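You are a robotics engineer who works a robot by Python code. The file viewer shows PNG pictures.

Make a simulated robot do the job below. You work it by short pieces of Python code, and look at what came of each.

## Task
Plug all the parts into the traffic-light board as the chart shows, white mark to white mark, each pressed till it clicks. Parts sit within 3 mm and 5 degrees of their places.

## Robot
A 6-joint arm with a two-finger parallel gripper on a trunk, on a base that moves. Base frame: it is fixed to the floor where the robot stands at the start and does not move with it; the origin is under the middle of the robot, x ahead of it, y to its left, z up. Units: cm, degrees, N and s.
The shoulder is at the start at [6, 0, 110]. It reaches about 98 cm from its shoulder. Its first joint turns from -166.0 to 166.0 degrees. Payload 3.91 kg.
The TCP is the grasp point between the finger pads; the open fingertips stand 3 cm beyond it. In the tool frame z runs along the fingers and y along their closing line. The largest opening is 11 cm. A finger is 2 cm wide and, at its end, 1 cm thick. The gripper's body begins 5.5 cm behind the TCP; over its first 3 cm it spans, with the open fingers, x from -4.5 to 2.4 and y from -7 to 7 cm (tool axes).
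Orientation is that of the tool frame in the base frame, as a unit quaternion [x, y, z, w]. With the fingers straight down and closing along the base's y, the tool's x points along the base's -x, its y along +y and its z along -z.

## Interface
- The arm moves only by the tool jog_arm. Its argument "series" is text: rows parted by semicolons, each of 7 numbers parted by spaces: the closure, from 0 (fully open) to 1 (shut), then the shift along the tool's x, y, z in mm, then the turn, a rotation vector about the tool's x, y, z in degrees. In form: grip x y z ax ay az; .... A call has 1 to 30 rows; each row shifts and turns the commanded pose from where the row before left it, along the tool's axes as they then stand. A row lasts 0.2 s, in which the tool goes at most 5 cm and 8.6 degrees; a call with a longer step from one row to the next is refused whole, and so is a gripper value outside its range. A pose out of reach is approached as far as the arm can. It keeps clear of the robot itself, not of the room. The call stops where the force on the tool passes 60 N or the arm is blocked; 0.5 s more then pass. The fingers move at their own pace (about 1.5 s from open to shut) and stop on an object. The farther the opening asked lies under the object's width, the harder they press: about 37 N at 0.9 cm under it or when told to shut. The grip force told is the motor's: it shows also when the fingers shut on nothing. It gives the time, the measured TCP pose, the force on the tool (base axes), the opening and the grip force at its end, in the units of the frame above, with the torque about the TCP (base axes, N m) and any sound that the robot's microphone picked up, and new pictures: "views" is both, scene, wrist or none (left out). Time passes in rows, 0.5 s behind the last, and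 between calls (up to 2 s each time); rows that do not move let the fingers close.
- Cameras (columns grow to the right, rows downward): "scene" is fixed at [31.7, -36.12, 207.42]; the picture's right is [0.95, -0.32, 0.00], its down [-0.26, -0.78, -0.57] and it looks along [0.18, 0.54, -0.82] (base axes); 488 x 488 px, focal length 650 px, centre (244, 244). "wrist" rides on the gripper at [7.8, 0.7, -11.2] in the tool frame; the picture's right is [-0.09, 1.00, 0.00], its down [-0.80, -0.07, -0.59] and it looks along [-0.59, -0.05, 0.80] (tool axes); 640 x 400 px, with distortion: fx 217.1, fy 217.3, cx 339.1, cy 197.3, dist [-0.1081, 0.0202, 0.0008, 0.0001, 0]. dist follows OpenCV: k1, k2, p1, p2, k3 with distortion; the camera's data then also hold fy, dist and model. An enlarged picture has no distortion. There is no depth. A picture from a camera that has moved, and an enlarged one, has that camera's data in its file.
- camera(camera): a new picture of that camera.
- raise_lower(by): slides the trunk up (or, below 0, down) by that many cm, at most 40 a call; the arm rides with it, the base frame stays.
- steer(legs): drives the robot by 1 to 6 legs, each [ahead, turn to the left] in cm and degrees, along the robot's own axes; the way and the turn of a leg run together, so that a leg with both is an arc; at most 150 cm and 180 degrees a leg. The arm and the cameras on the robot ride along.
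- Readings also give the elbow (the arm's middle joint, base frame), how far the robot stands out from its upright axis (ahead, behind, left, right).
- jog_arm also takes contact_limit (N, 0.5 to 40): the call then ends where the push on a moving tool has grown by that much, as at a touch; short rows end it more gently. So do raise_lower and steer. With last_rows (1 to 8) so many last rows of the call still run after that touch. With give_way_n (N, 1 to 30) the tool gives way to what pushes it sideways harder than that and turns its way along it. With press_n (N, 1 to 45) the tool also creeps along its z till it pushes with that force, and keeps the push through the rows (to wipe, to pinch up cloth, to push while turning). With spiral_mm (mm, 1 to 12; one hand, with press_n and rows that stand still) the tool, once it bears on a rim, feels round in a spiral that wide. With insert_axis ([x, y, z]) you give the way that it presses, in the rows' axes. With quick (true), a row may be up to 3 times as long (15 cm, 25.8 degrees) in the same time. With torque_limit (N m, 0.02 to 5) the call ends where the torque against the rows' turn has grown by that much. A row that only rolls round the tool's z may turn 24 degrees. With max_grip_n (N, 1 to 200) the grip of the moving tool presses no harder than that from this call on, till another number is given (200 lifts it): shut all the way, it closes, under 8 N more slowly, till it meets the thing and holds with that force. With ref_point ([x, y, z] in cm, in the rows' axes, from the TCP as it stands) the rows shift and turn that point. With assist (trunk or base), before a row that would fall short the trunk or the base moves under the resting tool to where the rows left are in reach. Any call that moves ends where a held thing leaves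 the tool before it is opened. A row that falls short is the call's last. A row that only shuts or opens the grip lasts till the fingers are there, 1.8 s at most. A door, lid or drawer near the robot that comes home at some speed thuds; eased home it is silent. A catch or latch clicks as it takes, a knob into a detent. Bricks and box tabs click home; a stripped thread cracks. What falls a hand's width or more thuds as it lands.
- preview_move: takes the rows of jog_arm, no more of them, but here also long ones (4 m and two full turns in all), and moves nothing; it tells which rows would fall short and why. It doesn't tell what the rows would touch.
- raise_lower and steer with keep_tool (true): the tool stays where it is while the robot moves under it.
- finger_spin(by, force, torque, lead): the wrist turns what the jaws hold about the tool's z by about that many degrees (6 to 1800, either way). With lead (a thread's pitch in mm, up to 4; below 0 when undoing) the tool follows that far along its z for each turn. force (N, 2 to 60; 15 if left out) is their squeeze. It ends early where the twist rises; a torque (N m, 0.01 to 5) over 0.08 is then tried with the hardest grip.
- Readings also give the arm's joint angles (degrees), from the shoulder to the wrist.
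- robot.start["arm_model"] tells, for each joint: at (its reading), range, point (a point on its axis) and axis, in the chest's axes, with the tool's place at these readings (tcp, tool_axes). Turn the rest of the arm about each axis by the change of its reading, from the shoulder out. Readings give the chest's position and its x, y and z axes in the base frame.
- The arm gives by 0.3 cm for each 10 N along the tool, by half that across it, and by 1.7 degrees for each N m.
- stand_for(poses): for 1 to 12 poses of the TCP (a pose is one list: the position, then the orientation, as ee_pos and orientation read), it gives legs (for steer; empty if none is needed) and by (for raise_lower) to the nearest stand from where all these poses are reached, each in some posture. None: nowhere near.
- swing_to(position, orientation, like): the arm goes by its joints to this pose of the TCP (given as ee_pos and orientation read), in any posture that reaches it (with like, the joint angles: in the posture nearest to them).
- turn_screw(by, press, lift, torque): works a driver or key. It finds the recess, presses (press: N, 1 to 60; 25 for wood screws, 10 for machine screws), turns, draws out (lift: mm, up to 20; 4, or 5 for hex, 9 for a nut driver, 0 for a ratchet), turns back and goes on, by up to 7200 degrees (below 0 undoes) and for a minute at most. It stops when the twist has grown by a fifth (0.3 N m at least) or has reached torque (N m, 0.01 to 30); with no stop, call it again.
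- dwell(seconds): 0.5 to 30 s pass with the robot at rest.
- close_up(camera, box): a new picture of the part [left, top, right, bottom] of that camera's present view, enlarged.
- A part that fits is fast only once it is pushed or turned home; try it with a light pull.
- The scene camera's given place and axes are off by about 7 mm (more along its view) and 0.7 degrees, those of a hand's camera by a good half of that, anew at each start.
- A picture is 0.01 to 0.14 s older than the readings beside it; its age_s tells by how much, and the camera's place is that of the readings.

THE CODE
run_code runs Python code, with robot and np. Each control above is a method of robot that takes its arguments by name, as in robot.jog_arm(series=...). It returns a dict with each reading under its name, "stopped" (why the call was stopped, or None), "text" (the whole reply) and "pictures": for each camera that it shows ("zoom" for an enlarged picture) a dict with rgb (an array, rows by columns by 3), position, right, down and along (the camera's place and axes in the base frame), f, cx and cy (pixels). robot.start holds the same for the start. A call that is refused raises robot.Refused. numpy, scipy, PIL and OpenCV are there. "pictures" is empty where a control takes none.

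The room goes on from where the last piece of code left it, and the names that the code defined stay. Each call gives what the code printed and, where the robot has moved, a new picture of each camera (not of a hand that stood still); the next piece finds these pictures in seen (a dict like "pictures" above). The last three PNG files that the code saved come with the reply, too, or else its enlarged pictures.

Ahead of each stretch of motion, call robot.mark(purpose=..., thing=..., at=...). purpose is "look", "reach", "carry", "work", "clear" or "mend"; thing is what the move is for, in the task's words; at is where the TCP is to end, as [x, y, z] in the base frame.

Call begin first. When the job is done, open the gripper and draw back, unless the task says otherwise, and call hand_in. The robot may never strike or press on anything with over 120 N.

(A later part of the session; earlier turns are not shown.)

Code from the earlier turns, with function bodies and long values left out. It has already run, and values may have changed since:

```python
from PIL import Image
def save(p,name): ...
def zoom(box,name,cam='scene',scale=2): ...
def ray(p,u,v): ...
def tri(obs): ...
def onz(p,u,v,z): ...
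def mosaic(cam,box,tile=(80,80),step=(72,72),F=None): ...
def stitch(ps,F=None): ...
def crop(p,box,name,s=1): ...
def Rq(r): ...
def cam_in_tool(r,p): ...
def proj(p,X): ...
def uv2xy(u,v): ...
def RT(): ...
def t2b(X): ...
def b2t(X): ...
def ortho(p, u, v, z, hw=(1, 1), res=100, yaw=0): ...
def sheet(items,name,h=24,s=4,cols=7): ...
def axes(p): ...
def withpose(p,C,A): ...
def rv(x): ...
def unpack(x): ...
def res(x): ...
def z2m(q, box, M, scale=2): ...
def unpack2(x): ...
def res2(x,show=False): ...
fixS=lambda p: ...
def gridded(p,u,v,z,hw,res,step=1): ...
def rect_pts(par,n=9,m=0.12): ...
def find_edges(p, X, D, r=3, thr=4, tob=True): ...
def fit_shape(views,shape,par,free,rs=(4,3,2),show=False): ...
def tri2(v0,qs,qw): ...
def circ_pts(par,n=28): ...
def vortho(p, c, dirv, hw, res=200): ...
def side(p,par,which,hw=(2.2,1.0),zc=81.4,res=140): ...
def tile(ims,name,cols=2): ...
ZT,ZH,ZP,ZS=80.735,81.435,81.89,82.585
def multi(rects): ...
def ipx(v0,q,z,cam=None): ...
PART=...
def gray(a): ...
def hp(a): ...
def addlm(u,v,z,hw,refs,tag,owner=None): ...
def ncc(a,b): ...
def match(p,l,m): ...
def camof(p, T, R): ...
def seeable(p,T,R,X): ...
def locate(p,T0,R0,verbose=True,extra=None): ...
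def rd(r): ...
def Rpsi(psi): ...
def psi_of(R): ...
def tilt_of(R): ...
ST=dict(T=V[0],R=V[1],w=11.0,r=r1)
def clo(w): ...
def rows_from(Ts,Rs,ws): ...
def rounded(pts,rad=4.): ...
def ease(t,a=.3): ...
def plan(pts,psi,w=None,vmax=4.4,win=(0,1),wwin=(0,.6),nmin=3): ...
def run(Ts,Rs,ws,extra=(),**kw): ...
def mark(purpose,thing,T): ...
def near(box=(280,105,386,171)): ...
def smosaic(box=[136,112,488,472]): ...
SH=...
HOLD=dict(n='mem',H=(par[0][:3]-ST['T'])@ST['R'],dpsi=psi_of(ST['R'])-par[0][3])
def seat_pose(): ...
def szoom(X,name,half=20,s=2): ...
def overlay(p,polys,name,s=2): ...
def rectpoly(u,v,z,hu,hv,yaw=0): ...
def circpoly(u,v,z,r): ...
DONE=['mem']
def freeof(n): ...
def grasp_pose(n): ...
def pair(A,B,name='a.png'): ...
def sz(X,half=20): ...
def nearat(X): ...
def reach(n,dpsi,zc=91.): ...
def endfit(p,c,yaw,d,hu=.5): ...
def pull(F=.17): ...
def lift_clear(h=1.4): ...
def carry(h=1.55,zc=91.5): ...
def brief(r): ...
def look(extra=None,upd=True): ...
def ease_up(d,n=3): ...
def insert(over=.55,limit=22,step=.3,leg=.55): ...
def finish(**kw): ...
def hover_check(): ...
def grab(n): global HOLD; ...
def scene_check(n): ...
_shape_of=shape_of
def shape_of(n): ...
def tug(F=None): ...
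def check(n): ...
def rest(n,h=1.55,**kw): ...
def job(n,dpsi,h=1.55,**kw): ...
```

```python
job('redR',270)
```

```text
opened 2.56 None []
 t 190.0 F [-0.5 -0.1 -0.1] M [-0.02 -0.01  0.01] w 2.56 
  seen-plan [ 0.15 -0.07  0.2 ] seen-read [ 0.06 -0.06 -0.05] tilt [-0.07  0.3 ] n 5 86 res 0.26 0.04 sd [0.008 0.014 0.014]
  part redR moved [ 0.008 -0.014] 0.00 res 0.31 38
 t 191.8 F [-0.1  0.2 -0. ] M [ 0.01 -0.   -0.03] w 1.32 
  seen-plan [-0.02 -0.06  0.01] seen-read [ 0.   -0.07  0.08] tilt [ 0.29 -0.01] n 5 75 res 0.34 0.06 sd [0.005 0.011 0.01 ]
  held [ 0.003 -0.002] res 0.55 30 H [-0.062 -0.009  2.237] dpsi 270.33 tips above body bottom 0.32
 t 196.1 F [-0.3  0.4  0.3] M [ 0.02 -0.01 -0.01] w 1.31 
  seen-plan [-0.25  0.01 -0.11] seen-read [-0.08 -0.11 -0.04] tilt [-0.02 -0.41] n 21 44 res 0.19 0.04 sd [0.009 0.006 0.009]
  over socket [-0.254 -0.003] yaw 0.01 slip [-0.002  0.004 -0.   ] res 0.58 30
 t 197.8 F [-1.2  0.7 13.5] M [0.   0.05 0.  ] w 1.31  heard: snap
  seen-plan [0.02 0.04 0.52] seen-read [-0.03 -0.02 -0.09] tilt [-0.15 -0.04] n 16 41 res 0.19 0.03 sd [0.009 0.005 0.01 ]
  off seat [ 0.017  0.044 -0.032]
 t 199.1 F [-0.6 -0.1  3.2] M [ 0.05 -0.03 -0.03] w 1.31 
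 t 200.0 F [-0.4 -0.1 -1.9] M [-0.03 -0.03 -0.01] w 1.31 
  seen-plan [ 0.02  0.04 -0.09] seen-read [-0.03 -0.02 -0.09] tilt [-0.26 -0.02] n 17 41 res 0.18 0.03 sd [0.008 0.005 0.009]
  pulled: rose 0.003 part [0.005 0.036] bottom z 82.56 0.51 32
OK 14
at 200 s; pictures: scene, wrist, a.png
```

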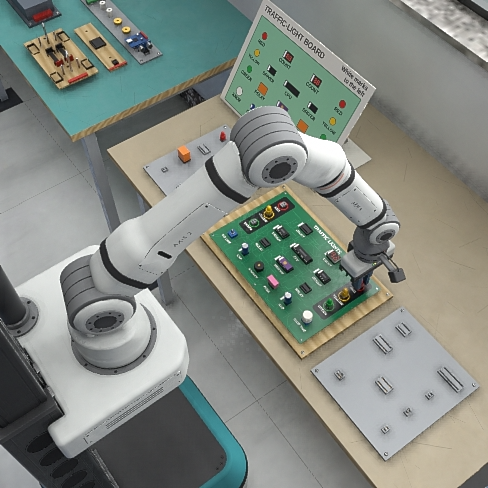

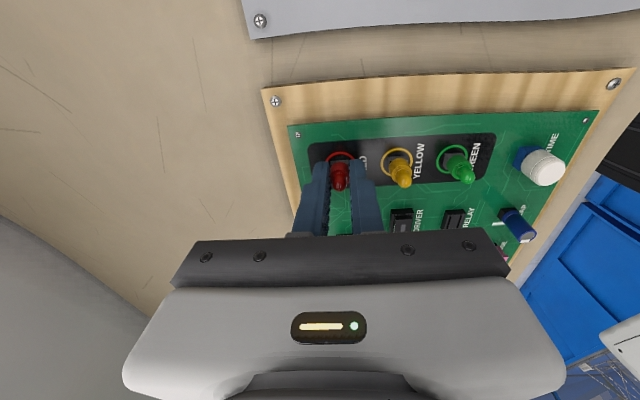

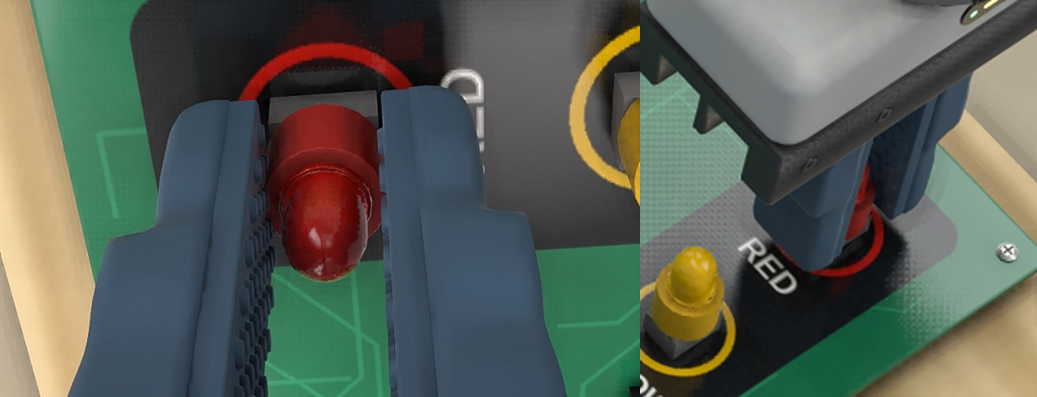

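```python
for n in('relR','relL'): PART[n].update(zt=84.5,tip=82.2)
job('relR',270)
```

```text
opened 2.94 None []
 t 204.4 F [ 0.8 -0.2  0.3] M [ 0.02 -0.07 -0.01] w 2.94 
  seen-plan [0.17 0.1  0.31] seen-read [ 0.03 -0.05  0.06] tilt [-0.15  0.21] n 7 94 res 0.17 0.03 sd [0.02  0.005 0.009]
  part relR moved [-0.015 -0.002] 0.12 res 0.2 39
 t 206.3 F [-0.7 -0.   0.2] M [-0.03  0.06  0.04] w 1.86 
  seen-plan [ 0.05 -0.06 -0.01] seen-read [ 0.03 -0.04  0.02] tilt [ 0.11 -0.05] n 6 80 res 0.16 0.04 sd [0.014 0.003 0.007]
  held [0.013 0.01 ] res 0.43 31 H [-0.074  0.034  0.69 ] dpsi 270.00 tips above body bottom 0.75
 t 209.4 F [ 0.3  0.8 -0.3] M [ 0.   -0.06  0.02] w 1.86 
  seen-plan [ 0.05  0.01 -0.1 ] seen-read [-0.09  0.05 -0.02] tilt [0.09 0.25] n 39 0 res 0.10 -1.00 sd [0.005 0.004 0.004]
  over socket [0.126 0.01 ] yaw 0.06 slip [ 0.001 -0.079  0.   ] res 0.69 37
 t 211.0 F [ 0.   1.9 17. ] M [ 0.08 -0.02  0.01] w 1.86  heard: snap
  seen-plan [0.02 0.   0.56] seen-read [-0.02 -0.04 -0.02] tilt [ 0.04 -0.09] n 36 0 res 0.10 -1.00 sd [0.004 0.004 0.004]
  off seat [0.015 0.003 0.008]
 t 212.3 F [-1.2 -0.3  0.7] M [ 0.02 -0.09  0.  ] w 1.86 
 t 213.2 F [ 0.5  3.1 -2.1] M [ 0.06 -0.14  0.02] w 1.86 
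  seen-plan [ 0.02  0.   -0.1 ] seen-read [-0.03 -0.04 -0.02] tilt [-0.02 -0.08] n 36 0 res 0.10 -1.00 sd [0.004 0.004 0.003]
  pulled: rose 0.001 part [0.057 0.005] bottom z 82.59 0.47 38
OK 15
at 213 s; pictures: scene, wrist, a.png
```

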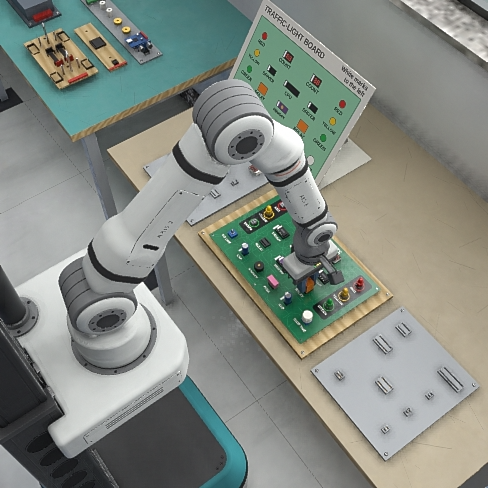

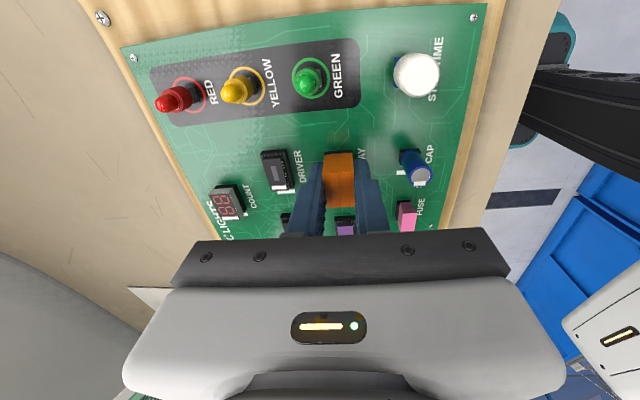

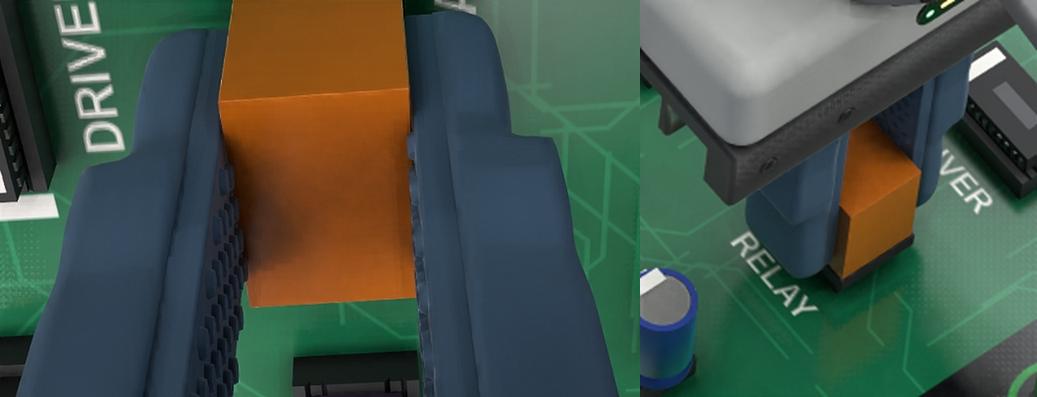

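```python
def hover_check():
    n=HOLD['n'];q=PART[n];M=look();X=ST['T']+ST['R']@HOLD['H'];N=nearat(X);ST['N']=N;chip=q['zb']<81.4 and n in SH
    par,e,k=fit_shape([N],shape_of(n),[*X,(psi_of(ST['R'])-HOLD['dpsi']+180)%360-180],(0,1,3) if chip else (0,1),rs=(8,4,2));H=(par[:3]-ST['T'])@ST['R'];d=H-HOLD['H']
    print('  over socket',par[:2]-q['S'],'yaw %.2f'%par[3],'slip',d,'res',e,k)
    ok=abs(d[0])<.08 and abs(d[1])<.13 and e<.95 and abs(ST['r']['gripper_width']-HOLD['w'])<.1 and abs(par[3])<1.5
    if ok:
        HOLD['H']=(H+HOLD['H'])/2;HOLD['H'][1]=-.005   # the pads centre it
        if chip: HOLD['dpsi']=psi_of(ST['R'])-par[3]
    return ok
job('relL',270)
```

```text
opened 2.87 None []
 t 217.6 F [-0.1 -0.8  0.1] M [ 0.    0.01 -0.02] w 2.87 
  seen-plan [-0.02  0.09  0.01] seen-read [ 0.12 -0.11  0.03] tilt [-0.   -0.09] n 6 88 res 0.28 0.03 sd [0.011 0.009 0.006]
  part relL moved [-0.003 -0.001] 0.04 res 0.27 39
 t 219.2 F [-0.1 -0.3  0.4] M [ 0.01 -0.   -0.01] w 1.87 
  seen-plan [-0.02 -0.06 -0.09] seen-read [ 0.01 -0.15 -0.01] tilt [-0.04 -0.08] n 5 85 res 0.31 0.03 sd [0.007 0.007 0.005]
  held [0.012 0.017] res 0.34 36 H [-0.075 -0.032  0.608] dpsi 270.00 tips above body bottom 0.67
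 t 222.3 F [-0.3 -0.7 -0.3] M [-0.03 -0.   -0.03] w 1.86 
  seen-plan [-0.1   0.01 -0.05] seen-read [ 0.05 -0.06 -0.16] tilt [-0.05  0.02] n 69 0 res 0.09 -1.00 sd [0.003 0.003 0.003]
  over socket [-0.091 -0.006] yaw -0.34 slip [ 0.014 -0.012 -0.   ] res 0.59 37
 t 223.9 F [-1.7 -0.5 14.4] M [-0.11  0.02 -0.03] w 1.86  heard: snap
  seen-plan [0.01 0.02 0.55] seen-read [ 0.01 -0.12 -0.19] tilt [ 0.01 -0.07] n 64 0 res 0.11 -1.00 sd [0.003 0.003 0.003]
  off seat [ 0.011  0.019 -0.004]
 t 225.2 F [-1.2  0.5  3.3] M [-0.05 -0.01 -0.02] w 1.86 
 t 226.1 F [-0.4  0.1 -2.4] M [-0.07 -0.06  0.02] w 1.86 
  seen-plan [ 0.01  0.02 -0.1 ] seen-read [ 0.02 -0.12 -0.19] tilt [-0.02 -0.11] n 63 0 res 0.10 -1.00 sd [0.003 0.003 0.003]
  pulled: rose 0.001 part [0.036 0.014] bottom z 82.58 0.72 37
OK 16
at 226 s; pictures: scene, wrist, a.png
```

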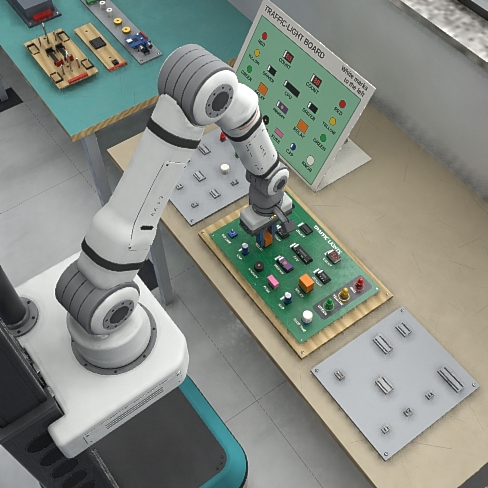

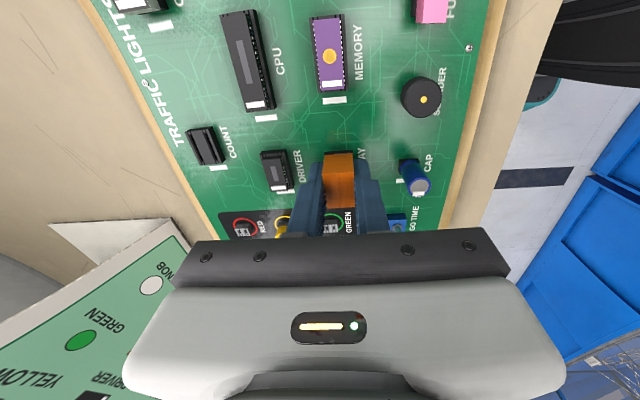

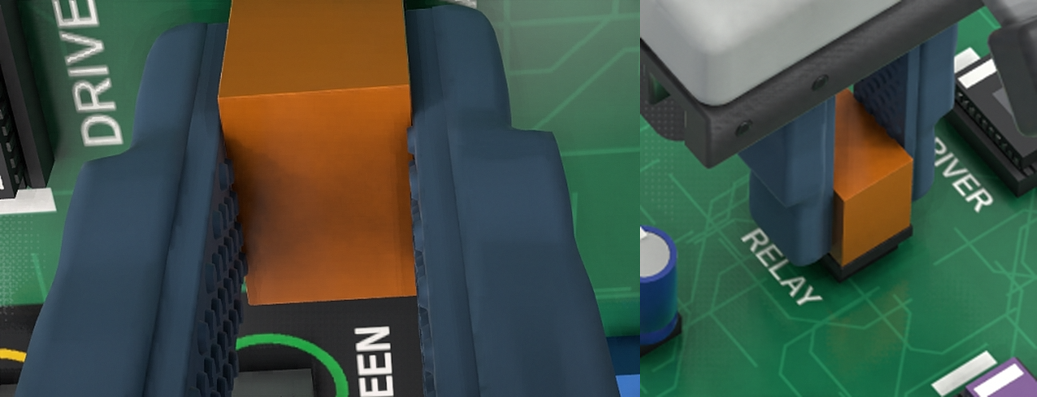

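```python
job('grnL',270)
```

```text
opened 2.87 None []
 t 229.8 F [-0.1  0.1 -0.3] M [-0.02 -0.   -0.02] w 2.37 
  seen-plan [-0.05  0.05  0.04] seen-read [ 0.11 -0.17 -0.  ] tilt [ 0.18 -0.27] n 4 61 res 0.14 0.02 sd [0.019 0.015 0.026]
  part grnL moved [-0.023 -0.027] 0.00 res 0.44 41
 t 231.5 F [ 0.   0.1 -0.2] M [-0.02  0.03  0.  ] w 1.33 
  seen-plan [-0.04 -0.09 -0.02] seen-read [-0.01 -0.1   0.02] tilt [0.   0.46] n 3 45 res 0.14 0.02 sd [0.016 0.014 0.026]
  held [-0.04  -0.002] res 0.49 31 H [-0.074 -0.004  2.209] dpsi 270.19 tips above body bottom 0.30
 t 234.1 F [-0.1 -0.4  0.3] M [-0.03 -0.   -0.02] w 1.33 
  seen-plan [-0.11  0.08  0.06] seen-read [ 0.06  0.01 -0.12] tilt [-0.39  0.15] n 51 30 res 0.15 0.05 sd [0.003 0.003 0.003]
  over socket [-0.13   0.081] yaw 0.01 slip [ 0.008  0.002 -0.   ] res 0.5 29
 t 235.8 F [-3.7  2.2 14.2] M [0.09 0.12 0.01] w 1.33  heard: snap
  seen-plan [0.01 0.05 0.49] seen-read [ 0.03 -0.06 -0.16] tilt [-0.01  0.02] n 50 0 res 0.18 -1.00 sd [0.003 0.004 0.004]
  off seat [ 0.015  0.053 -0.063]
 t 237.1 F [-1.6  1.4  0.1] M [0.07 0.03 0.02] w 1.33 
 t 238.0 F [-2.1  2.1 -1.8] M [ 0.07  0.04 -0.02] w 1.33 
  seen-plan [ 0.02  0.05 -0.07] seen-read [ 0.03 -0.06 -0.16] tilt [-0.11 -0.02] n 50 0 res 0.19 -1.00 sd [0.003 0.004 0.004]
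  pulled: rose 0.000 part [0.016 0.041] bottom z 82.52 0.3 30
OK 17
at 238 s; pictures: scene, wrist, a.png
```

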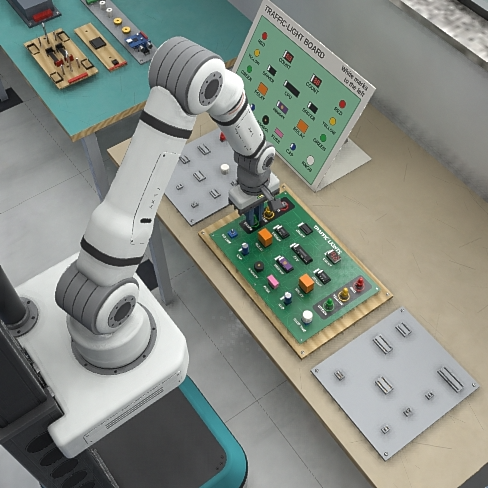

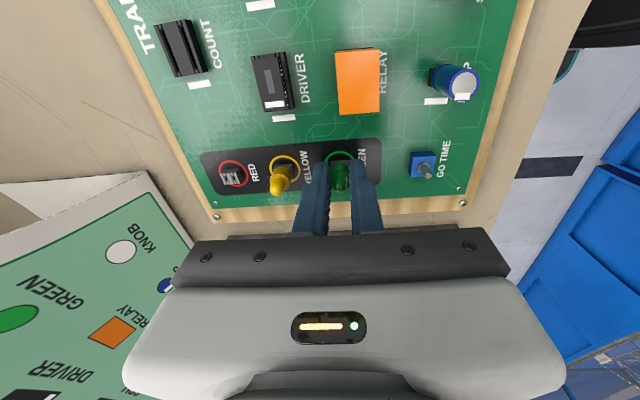

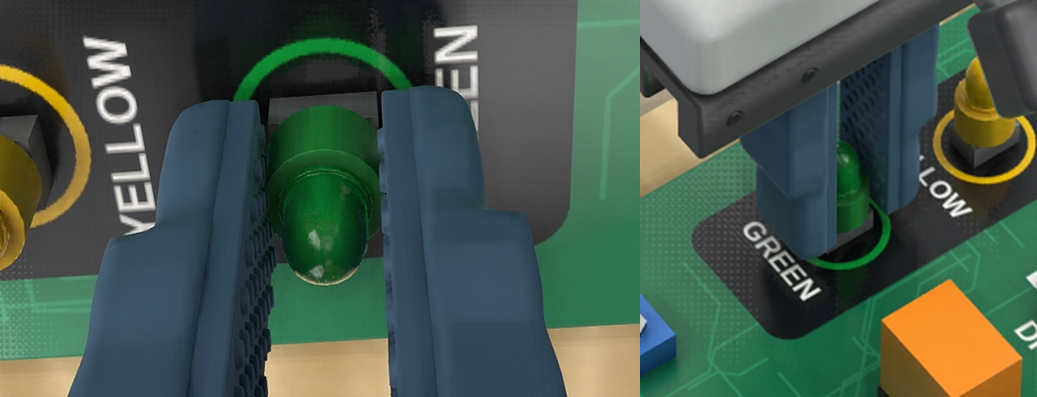

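```python
job('redL',270)
```

```text
opened 2.31 None []
 t 241.8 F [-0.3 -0.1 -0.2] M [-0.01 -0.02 -0.01] w 2.31 
  seen-plan [ 0.21 -0.03 -0.13] seen-read [ 0.08 -0.15  0.  ] tilt [ 0.47 -0.18] n 4 79 res 0.93 0.04 sd [0.012 0.019 0.022]
  part redL moved [-0.002 -0.005] 0.00 res 0.39 40
 t 243.3 F [-0.1 -0.   0.1] M [0.   0.01 0.  ] w 1.35 
  seen-plan [-0.01 -0.04  0.06] seen-read [ 0.09 -0.08 -0.1 ] tilt [-0.27 -0.33] n 4 72 res 1.10 0.04 sd [0.01  0.014 0.018]
  held [-0.015  0.011] res 0.59 30 H [-0.065 -0.002  2.292] dpsi 270.14 tips above body bottom 0.38
 t 246.3 F [0.3 0.2 0. ] M [0.01 0.03 0.02] w 1.34 
  seen-plan [-0.11  0.05 -0.22] seen-read [0.01 0.12 0.03] tilt [-0.28  0.04] n 43 31 res 0.20 0.04 sd [0.003 0.003 0.005]
  over socket [-0.12   0.044] yaw 0.15 slip [ 0.011  0.001 -0.   ] res 0.45 31
 t 247.8 F [-2.3  0.2 12.6] M [-0.06  0.1  -0.01] w 1.34  heard: snap
  seen-plan [-0.01  0.02  0.52] seen-read [-0.03 -0.02 -0.01] tilt [0.37 0.16] n 38 0 res 0.17 -1.00 sd [0.004 0.005 0.01 ]
  off seat [-0.009  0.017 -0.032]
 t 249.1 F [-2.6  1.4  3. ] M [-0.01  0.12  0.01] w 1.34 
 t 250.0 F [-2.   1.9 -1.6] M [ 0.07  0.06 -0.01] w 1.34 
  seen-plan [ 0.    0.01 -0.06] seen-read [-0.03 -0.02 -0.01] tilt [0.17 0.19] n 37 0 res 0.16 -1.00 sd [0.004 0.005 0.011]
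  pulled: rose 0.003 part [0.004 0.014] bottom z 82.56 0.43 31
OK 18
at 250 s; pictures: scene, wrist, a.png
```

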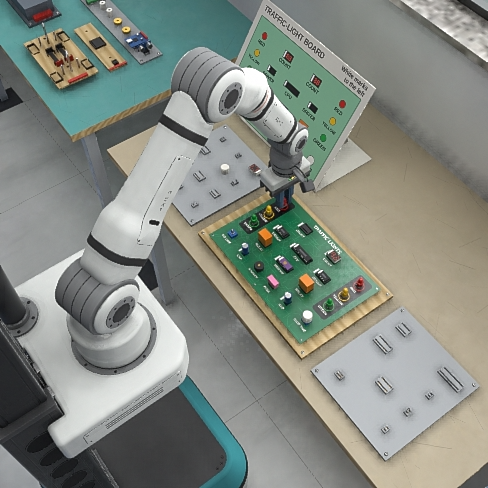

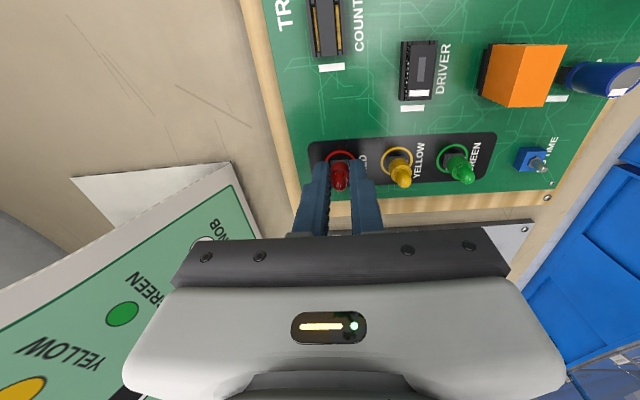

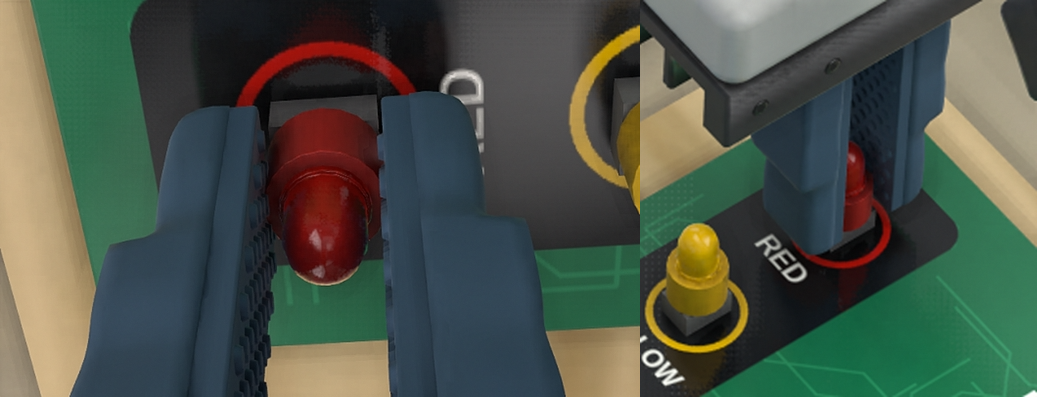

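```python
q=PART['knob2'];Z=sz(np.r_[q['p'],82.5]);f=fit_shape([Z],circ_pts,[*q['p'],82.527,.97],(0,1),rs=(3,2));print(f)
if np.abs(f[0][:2]-q['p']).max()<.08 and f[1]<.8:
    q['p']=f[0][:2];job('knob2',270,h=2.0,leg=1.2)
else: save(Z,'a.png')
```

```text
(array([78.888, 48.487, 82.527,  0.97 ]), 0.3, 29)
  opened 3.05 None []
 t 253.3 F [-1.1 -0.1  0.6] M [0.02 0.   0.03] w 3.05 
  seen-plan [0.15 0.08 0.09] seen-read [-0.11 -0.1   0.  ] tilt [0.46 0.13] n 4 101 res 0.54 0.11 sd [0.019 0.004 0.008]
  part knob2 moved [-0.013  0.052] 0.00 res 0.34 34
 t 255.2 F [-0.1  0.1  0.2] M [ 0.02  0.03 -0.03] w 2.06 
  seen-plan [ 0.   -0.05  0.05] seen-read [-0.04 -0.1  -0.01] tilt [-0.02  0.04] n 4 94 res 0.26 0.03 sd [0.018 0.002 0.007]
  held [0.015 0.044] res 0.7 34 H [-0.093 -0.013  1.819] dpsi 269.89 tips above body bottom 0.61
 t 257.6 F [ 0.7 -0.4 -0.1] M [0.03 0.01 0.01] w 2.06 
  seen-plan [-0.03 -0.01 -0.06] seen-read [ 0.01 -0.09  0.03] tilt [-0.22  0.08] n 69 32 res 0.15 0.06 sd [0.003 0.003 0.005]
  over socket [-0.054 -0.039] yaw 0.03 slip [0.031 0.013 0.   ] res 0.33 34
 t 259.4 F [-0.6 -1.  15.2] M [0.02 0.12 0.  ] w 2.05  heard: snap
  seen-plan [ 0.02 -0.    0.58] seen-read [ 0.08 -0.08  0.  ] tilt [-0.18  0.09] n 57 0 res 0.14 -1.00 sd [0.003 0.003 0.005]
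  off seat [ 0.017 -0.004  0.029]
 t 260.7 F [-0.2 -0.2  1. ] M [0.07 0.18 0.  ] w 2.06 
 t 261.6 F [ 0.6 -0.7 -2.5] M [0.06 0.17 0.03] w 2.06 
  seen-plan [ 0.01  0.   -0.01] seen-read [ 0.08 -0.08  0.  ] tilt [-0.22 -0.14] n 58 0 res 0.13 -1.00 sd [0.003 0.003 0.005]
  pulled: rose 0.002 part [ 0.015 -0.012] bottom z 82.97 0.42 34
OK 19
at 262 s; pictures: scene, wrist, a.png
```

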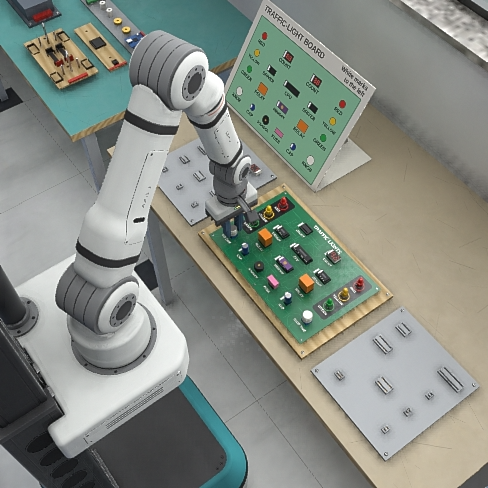

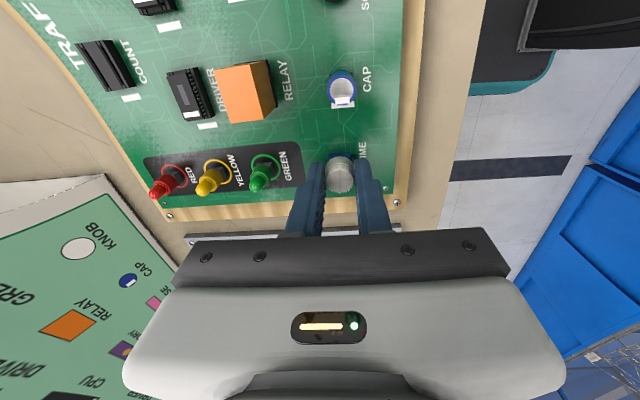

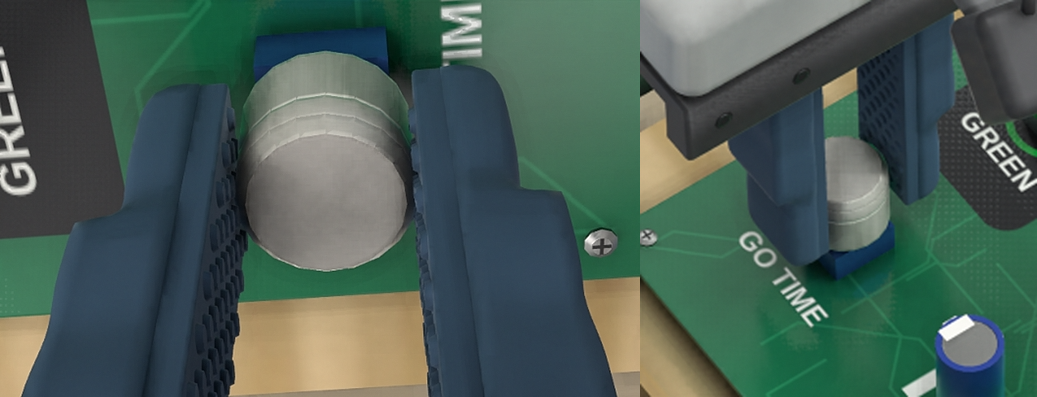

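```python
def carry(h=1.55,zc=91.5):
    Tg,psi=seat_pose();mark('carry',PART[HOLD['n']]['name'],Tg);T=ST['T']
    pl=plan([np.r_[T[:2],zc],np.r_[Tg[:2],zc],Tg+[0,0,h]],psi,win=(.1,.95));print('  rows',len(pl[0])-1,robot.preview_move(series='; '.join(rows_from(*pl)[:30]))['text'])
    return run(*pl)
scene_check('cnt2')
job('cnt2',90)
```

```text
scene cnt2 [-0.005  0.007] -0.03 0.14 71
  opened 3.1 None []
 t 264.9 F [-0.1  0.9  0.7] M [ 0.01  0.01 -0.02] w 3.1 
  seen-plan [-0.01 -0.06  0.05] seen-read [ 0.03 -0.06 -0.07] tilt [ 0.22 -0.19] n 4 76 res 0.19 0.05 sd [0.022 0.012 0.042]
  part cnt2 moved [0.    0.006] 0.04 res 0.43 75
 t 266.7 F [0.1 0.2 0. ] M [-0.02  0.03  0.  ] w 1.79 
  seen-plan [-0.   -0.02  0.02] seen-read [-0.07  0.01 -0.01] tilt [-0.12  0.12] n 3 69 res 0.12 0.03 sd [0.013 0.009 0.031]
  held [0.004 0.052] res 0.6 73 H [-0.069 -0.019  2.492] dpsi 90.44 tips above body bottom 0.30
  rows 28 every row is in reach
 t 272.7 F [ 0.7 -0.  -1.1] M [0.02 0.   0.01] w 1.79 
  seen-plan [-0.04  0.01 -0.09] seen-read [ 0.01  0.12 -0.05] tilt [-0.09  0.33] n 56 0 res 0.26 -1.00 sd [0.006 0.005 0.01 ]
  over socket [-0.038  0.029] yaw 0.19 slip [0.003 0.009 0.   ] res 0.44 72
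 t 274.3 F [-1.1 -0.7 10. ] M [ 0.06  0.01 -0.02] w 1.79  heard: snap
  seen-plan [0.01 0.02 0.53] seen-read [0.08 0.06 0.11] tilt [ 0.14 -0.32] n 52 0 res 0.31 -1.00 sd [0.005 0.004 0.009]
  off seat [ 0.009  0.017 -0.022]
 t 275.6 F [-0.9 -0.5  3.5] M [ 0.05 -0.01 -0.03] w 1.79 
 t 276.5 F [-0.2 -0.5  0.9] M [ 0.04 -0.02 -0.01] w 1.79 
 t 277.4 F [-1.  -0.7 -2.4] M [ 0.06 -0.04  0.05] w 1.79 
  seen-plan [ 0.01  0.02 -0.04] seen-read [0.07 0.07 0.12] tilt [ 0.08 -0.29] n 57 0 res 0.26 -1.00 sd [0.004 0.004 0.008]
  pulled: rose 0.008 part [0.005 0.01 ] bottom z 82.57 0.55 71
OK 20
at 277 s; pictures: scene, wrist, a.png
```

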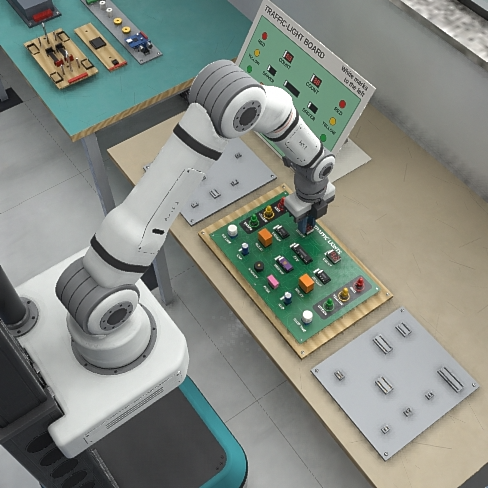

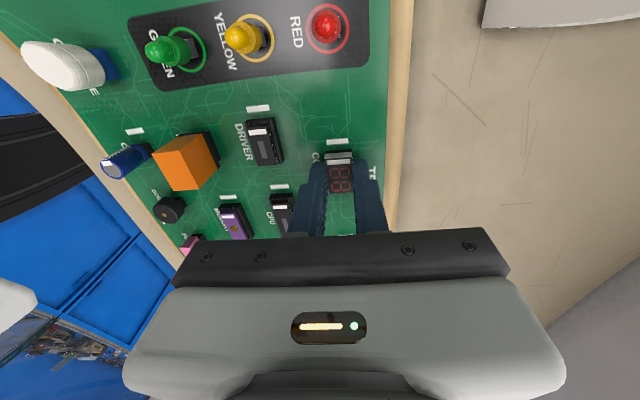

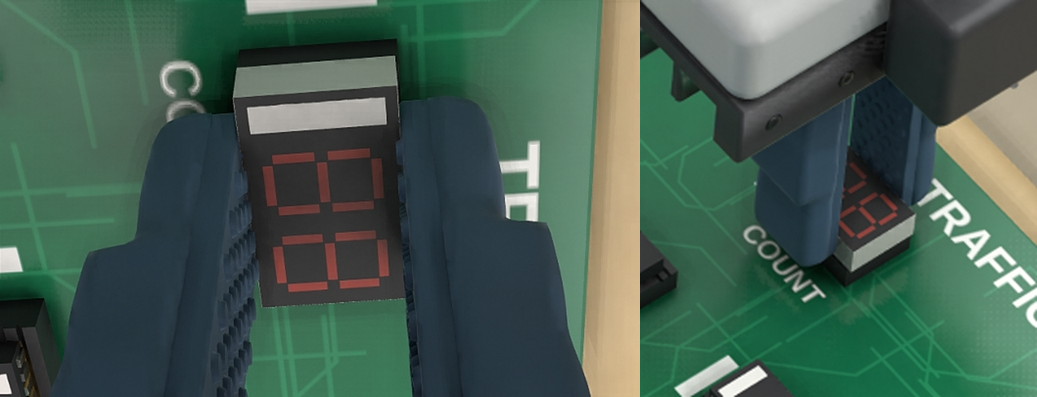

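```python
T=ST['T'];E=np.array([73,26,106.]);mark('clear','count display',E)
r=robot.jog_arm(series='%.4f 0 0 0 0 0 0'%clo(2.9));ST['w']=2.9;brief(r)
r=run(*plan([np.r_[T[:2],94],E],psi_of(ST['R']),w=11,wwin=(.4,.6)))
M=look();SF=smosaic([136,112,424,400])
for n,q in PART.items():
    zt=q.get('zs',ZS)+q['zt']-q['zb'];sh=_shape_of(n)
    par,e,k=fit_shape([SF],sh,[*q['S'],zt,0],freeof(n),rs=(4,3,2))
    print('%-6s off mm'%n,np.round((par[:2]-q['S'])*10,2),'yaw %.1f'%par[3],'res',e,k)
im=Image.fromarray(ortho(SF,75.7,16.8,83,(12.5,19),34));im.save('a.png')
zoom([190,170,400,370],'b.png','scene',2);
```

```text
t 278.2 F [-0.4 -0.  -1.2] M [-0.01 -0.02 -0.02] w 2.86 
 t 280.6 F [-0.5  0.3 -0.2] M [0.02 0.03 0.01] w 10.99 
  seen-plan [ 0.04  0.11 -0.02] seen-read [ 0.1  -0.16  0.09] tilt [-0.01 -0.32] n 113 0 res 0.10 -1.00 sd [0.023 0.016 0.009]
mem    off mm [0.15 0.1 ] yaw 0.1 res 0.07 67
cpu    off mm [0.17 0.18] yaw 0.1 res 0.07 75
drv1   off mm [0.16 0.22] yaw -0.2 res 0.07 75
drv2   off mm [0.16 0.15] yaw -0.3 res 0.06 75
cnt1   off mm [0.2  0.28] yaw 0.1 res 0.08 75
cnt2   off mm [0.18 0.23] yaw 0.4 res 0.12 75
fuse   off mm [0.11 0.17] yaw -0.0 res 0.11 39
grnR   off mm [0.18 0.23] yaw 0.0 res 0.11 39
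yelR   off mm [0.21 0.26] yaw 0.0 res 0.11 38
yelL   off mm [0.13 0.11] yaw 0.0 res 0.18 39
knob1  off mm [0.22 0.14] yaw 0.0 res 0.34 41
knob2  off mm [0.3 0.3] yaw 0.0 res 0.15 42
snd    off mm [0.16 0.18] yaw 0.0 res 0.08 42
relR   off mm [0.24 0.32] yaw 0.3 res 0.12 39
relL   off mm [0.23 0.27] yaw 0.2 res 0.18 39
capR   off mm [0.19 0.16] yaw 0.0 res 0.15 41
capL   off mm [0.25 0.02] yaw 0.0 res 0.32 42
redR   off mm [0.22 0.22] yaw 0.0 res 0.12 40
redL   off mm [0.17 0.14] yaw 0.0 res 0.19 41
grnL   off mm [0.09 0.04] yaw 0.0 res 0.17 39
at 281 s; pictures: scene, wrist, a.png, b.png
```

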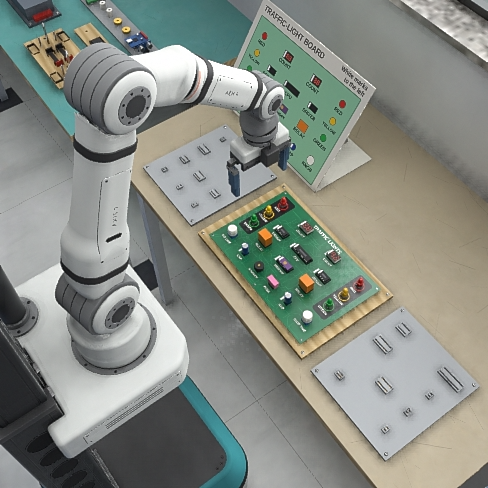

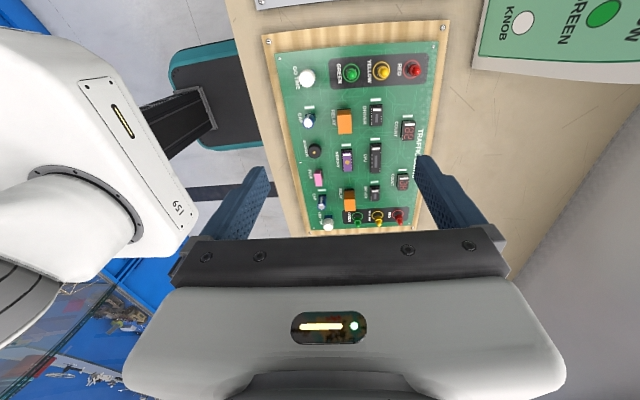

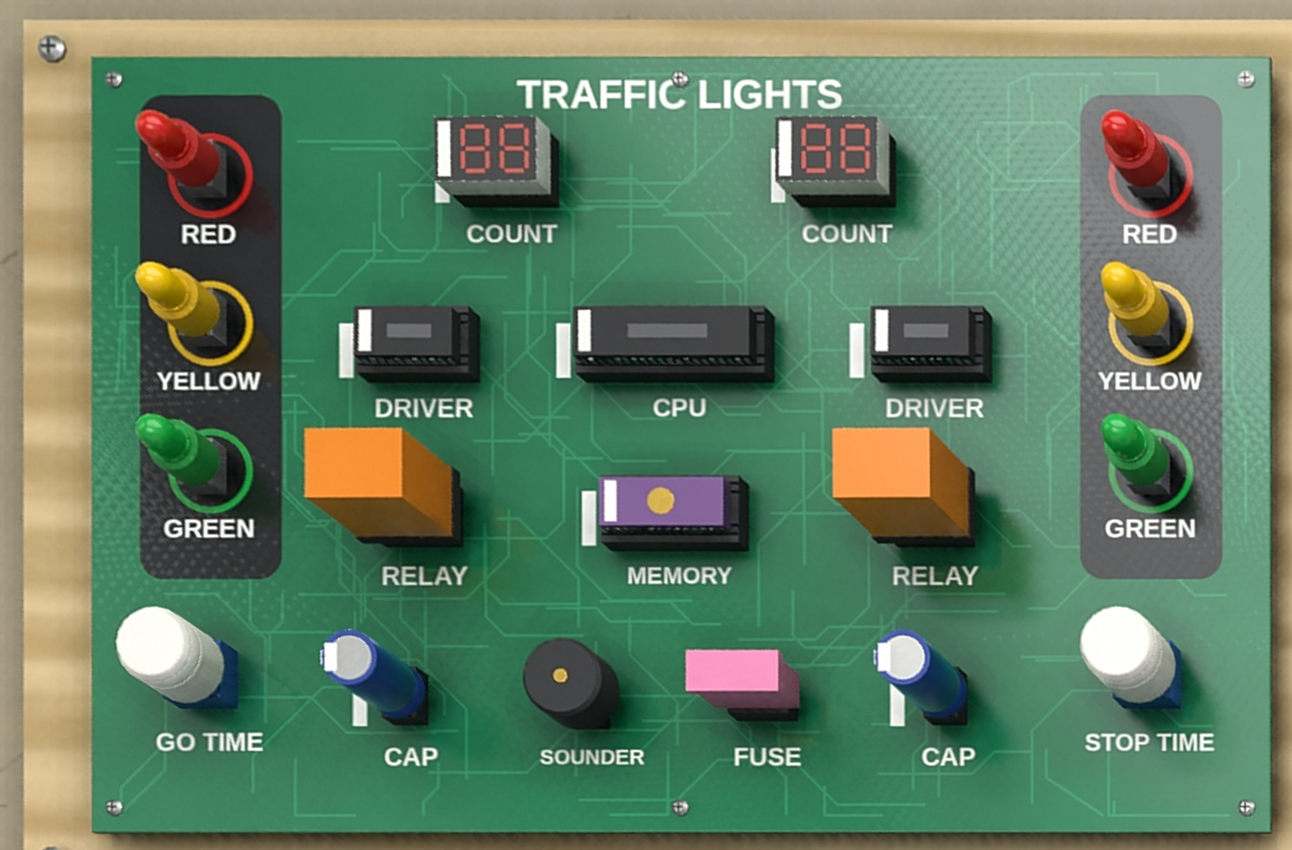

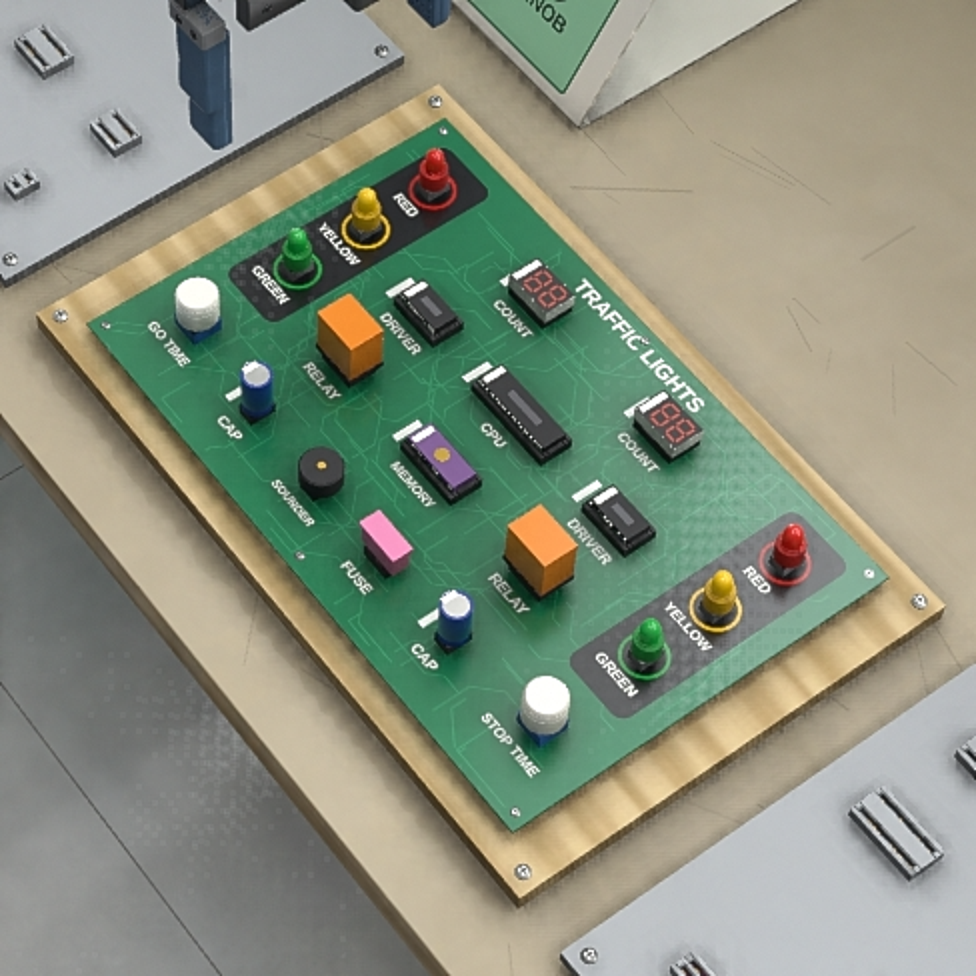

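Request:
hand_in()

```text
Handed in.
```

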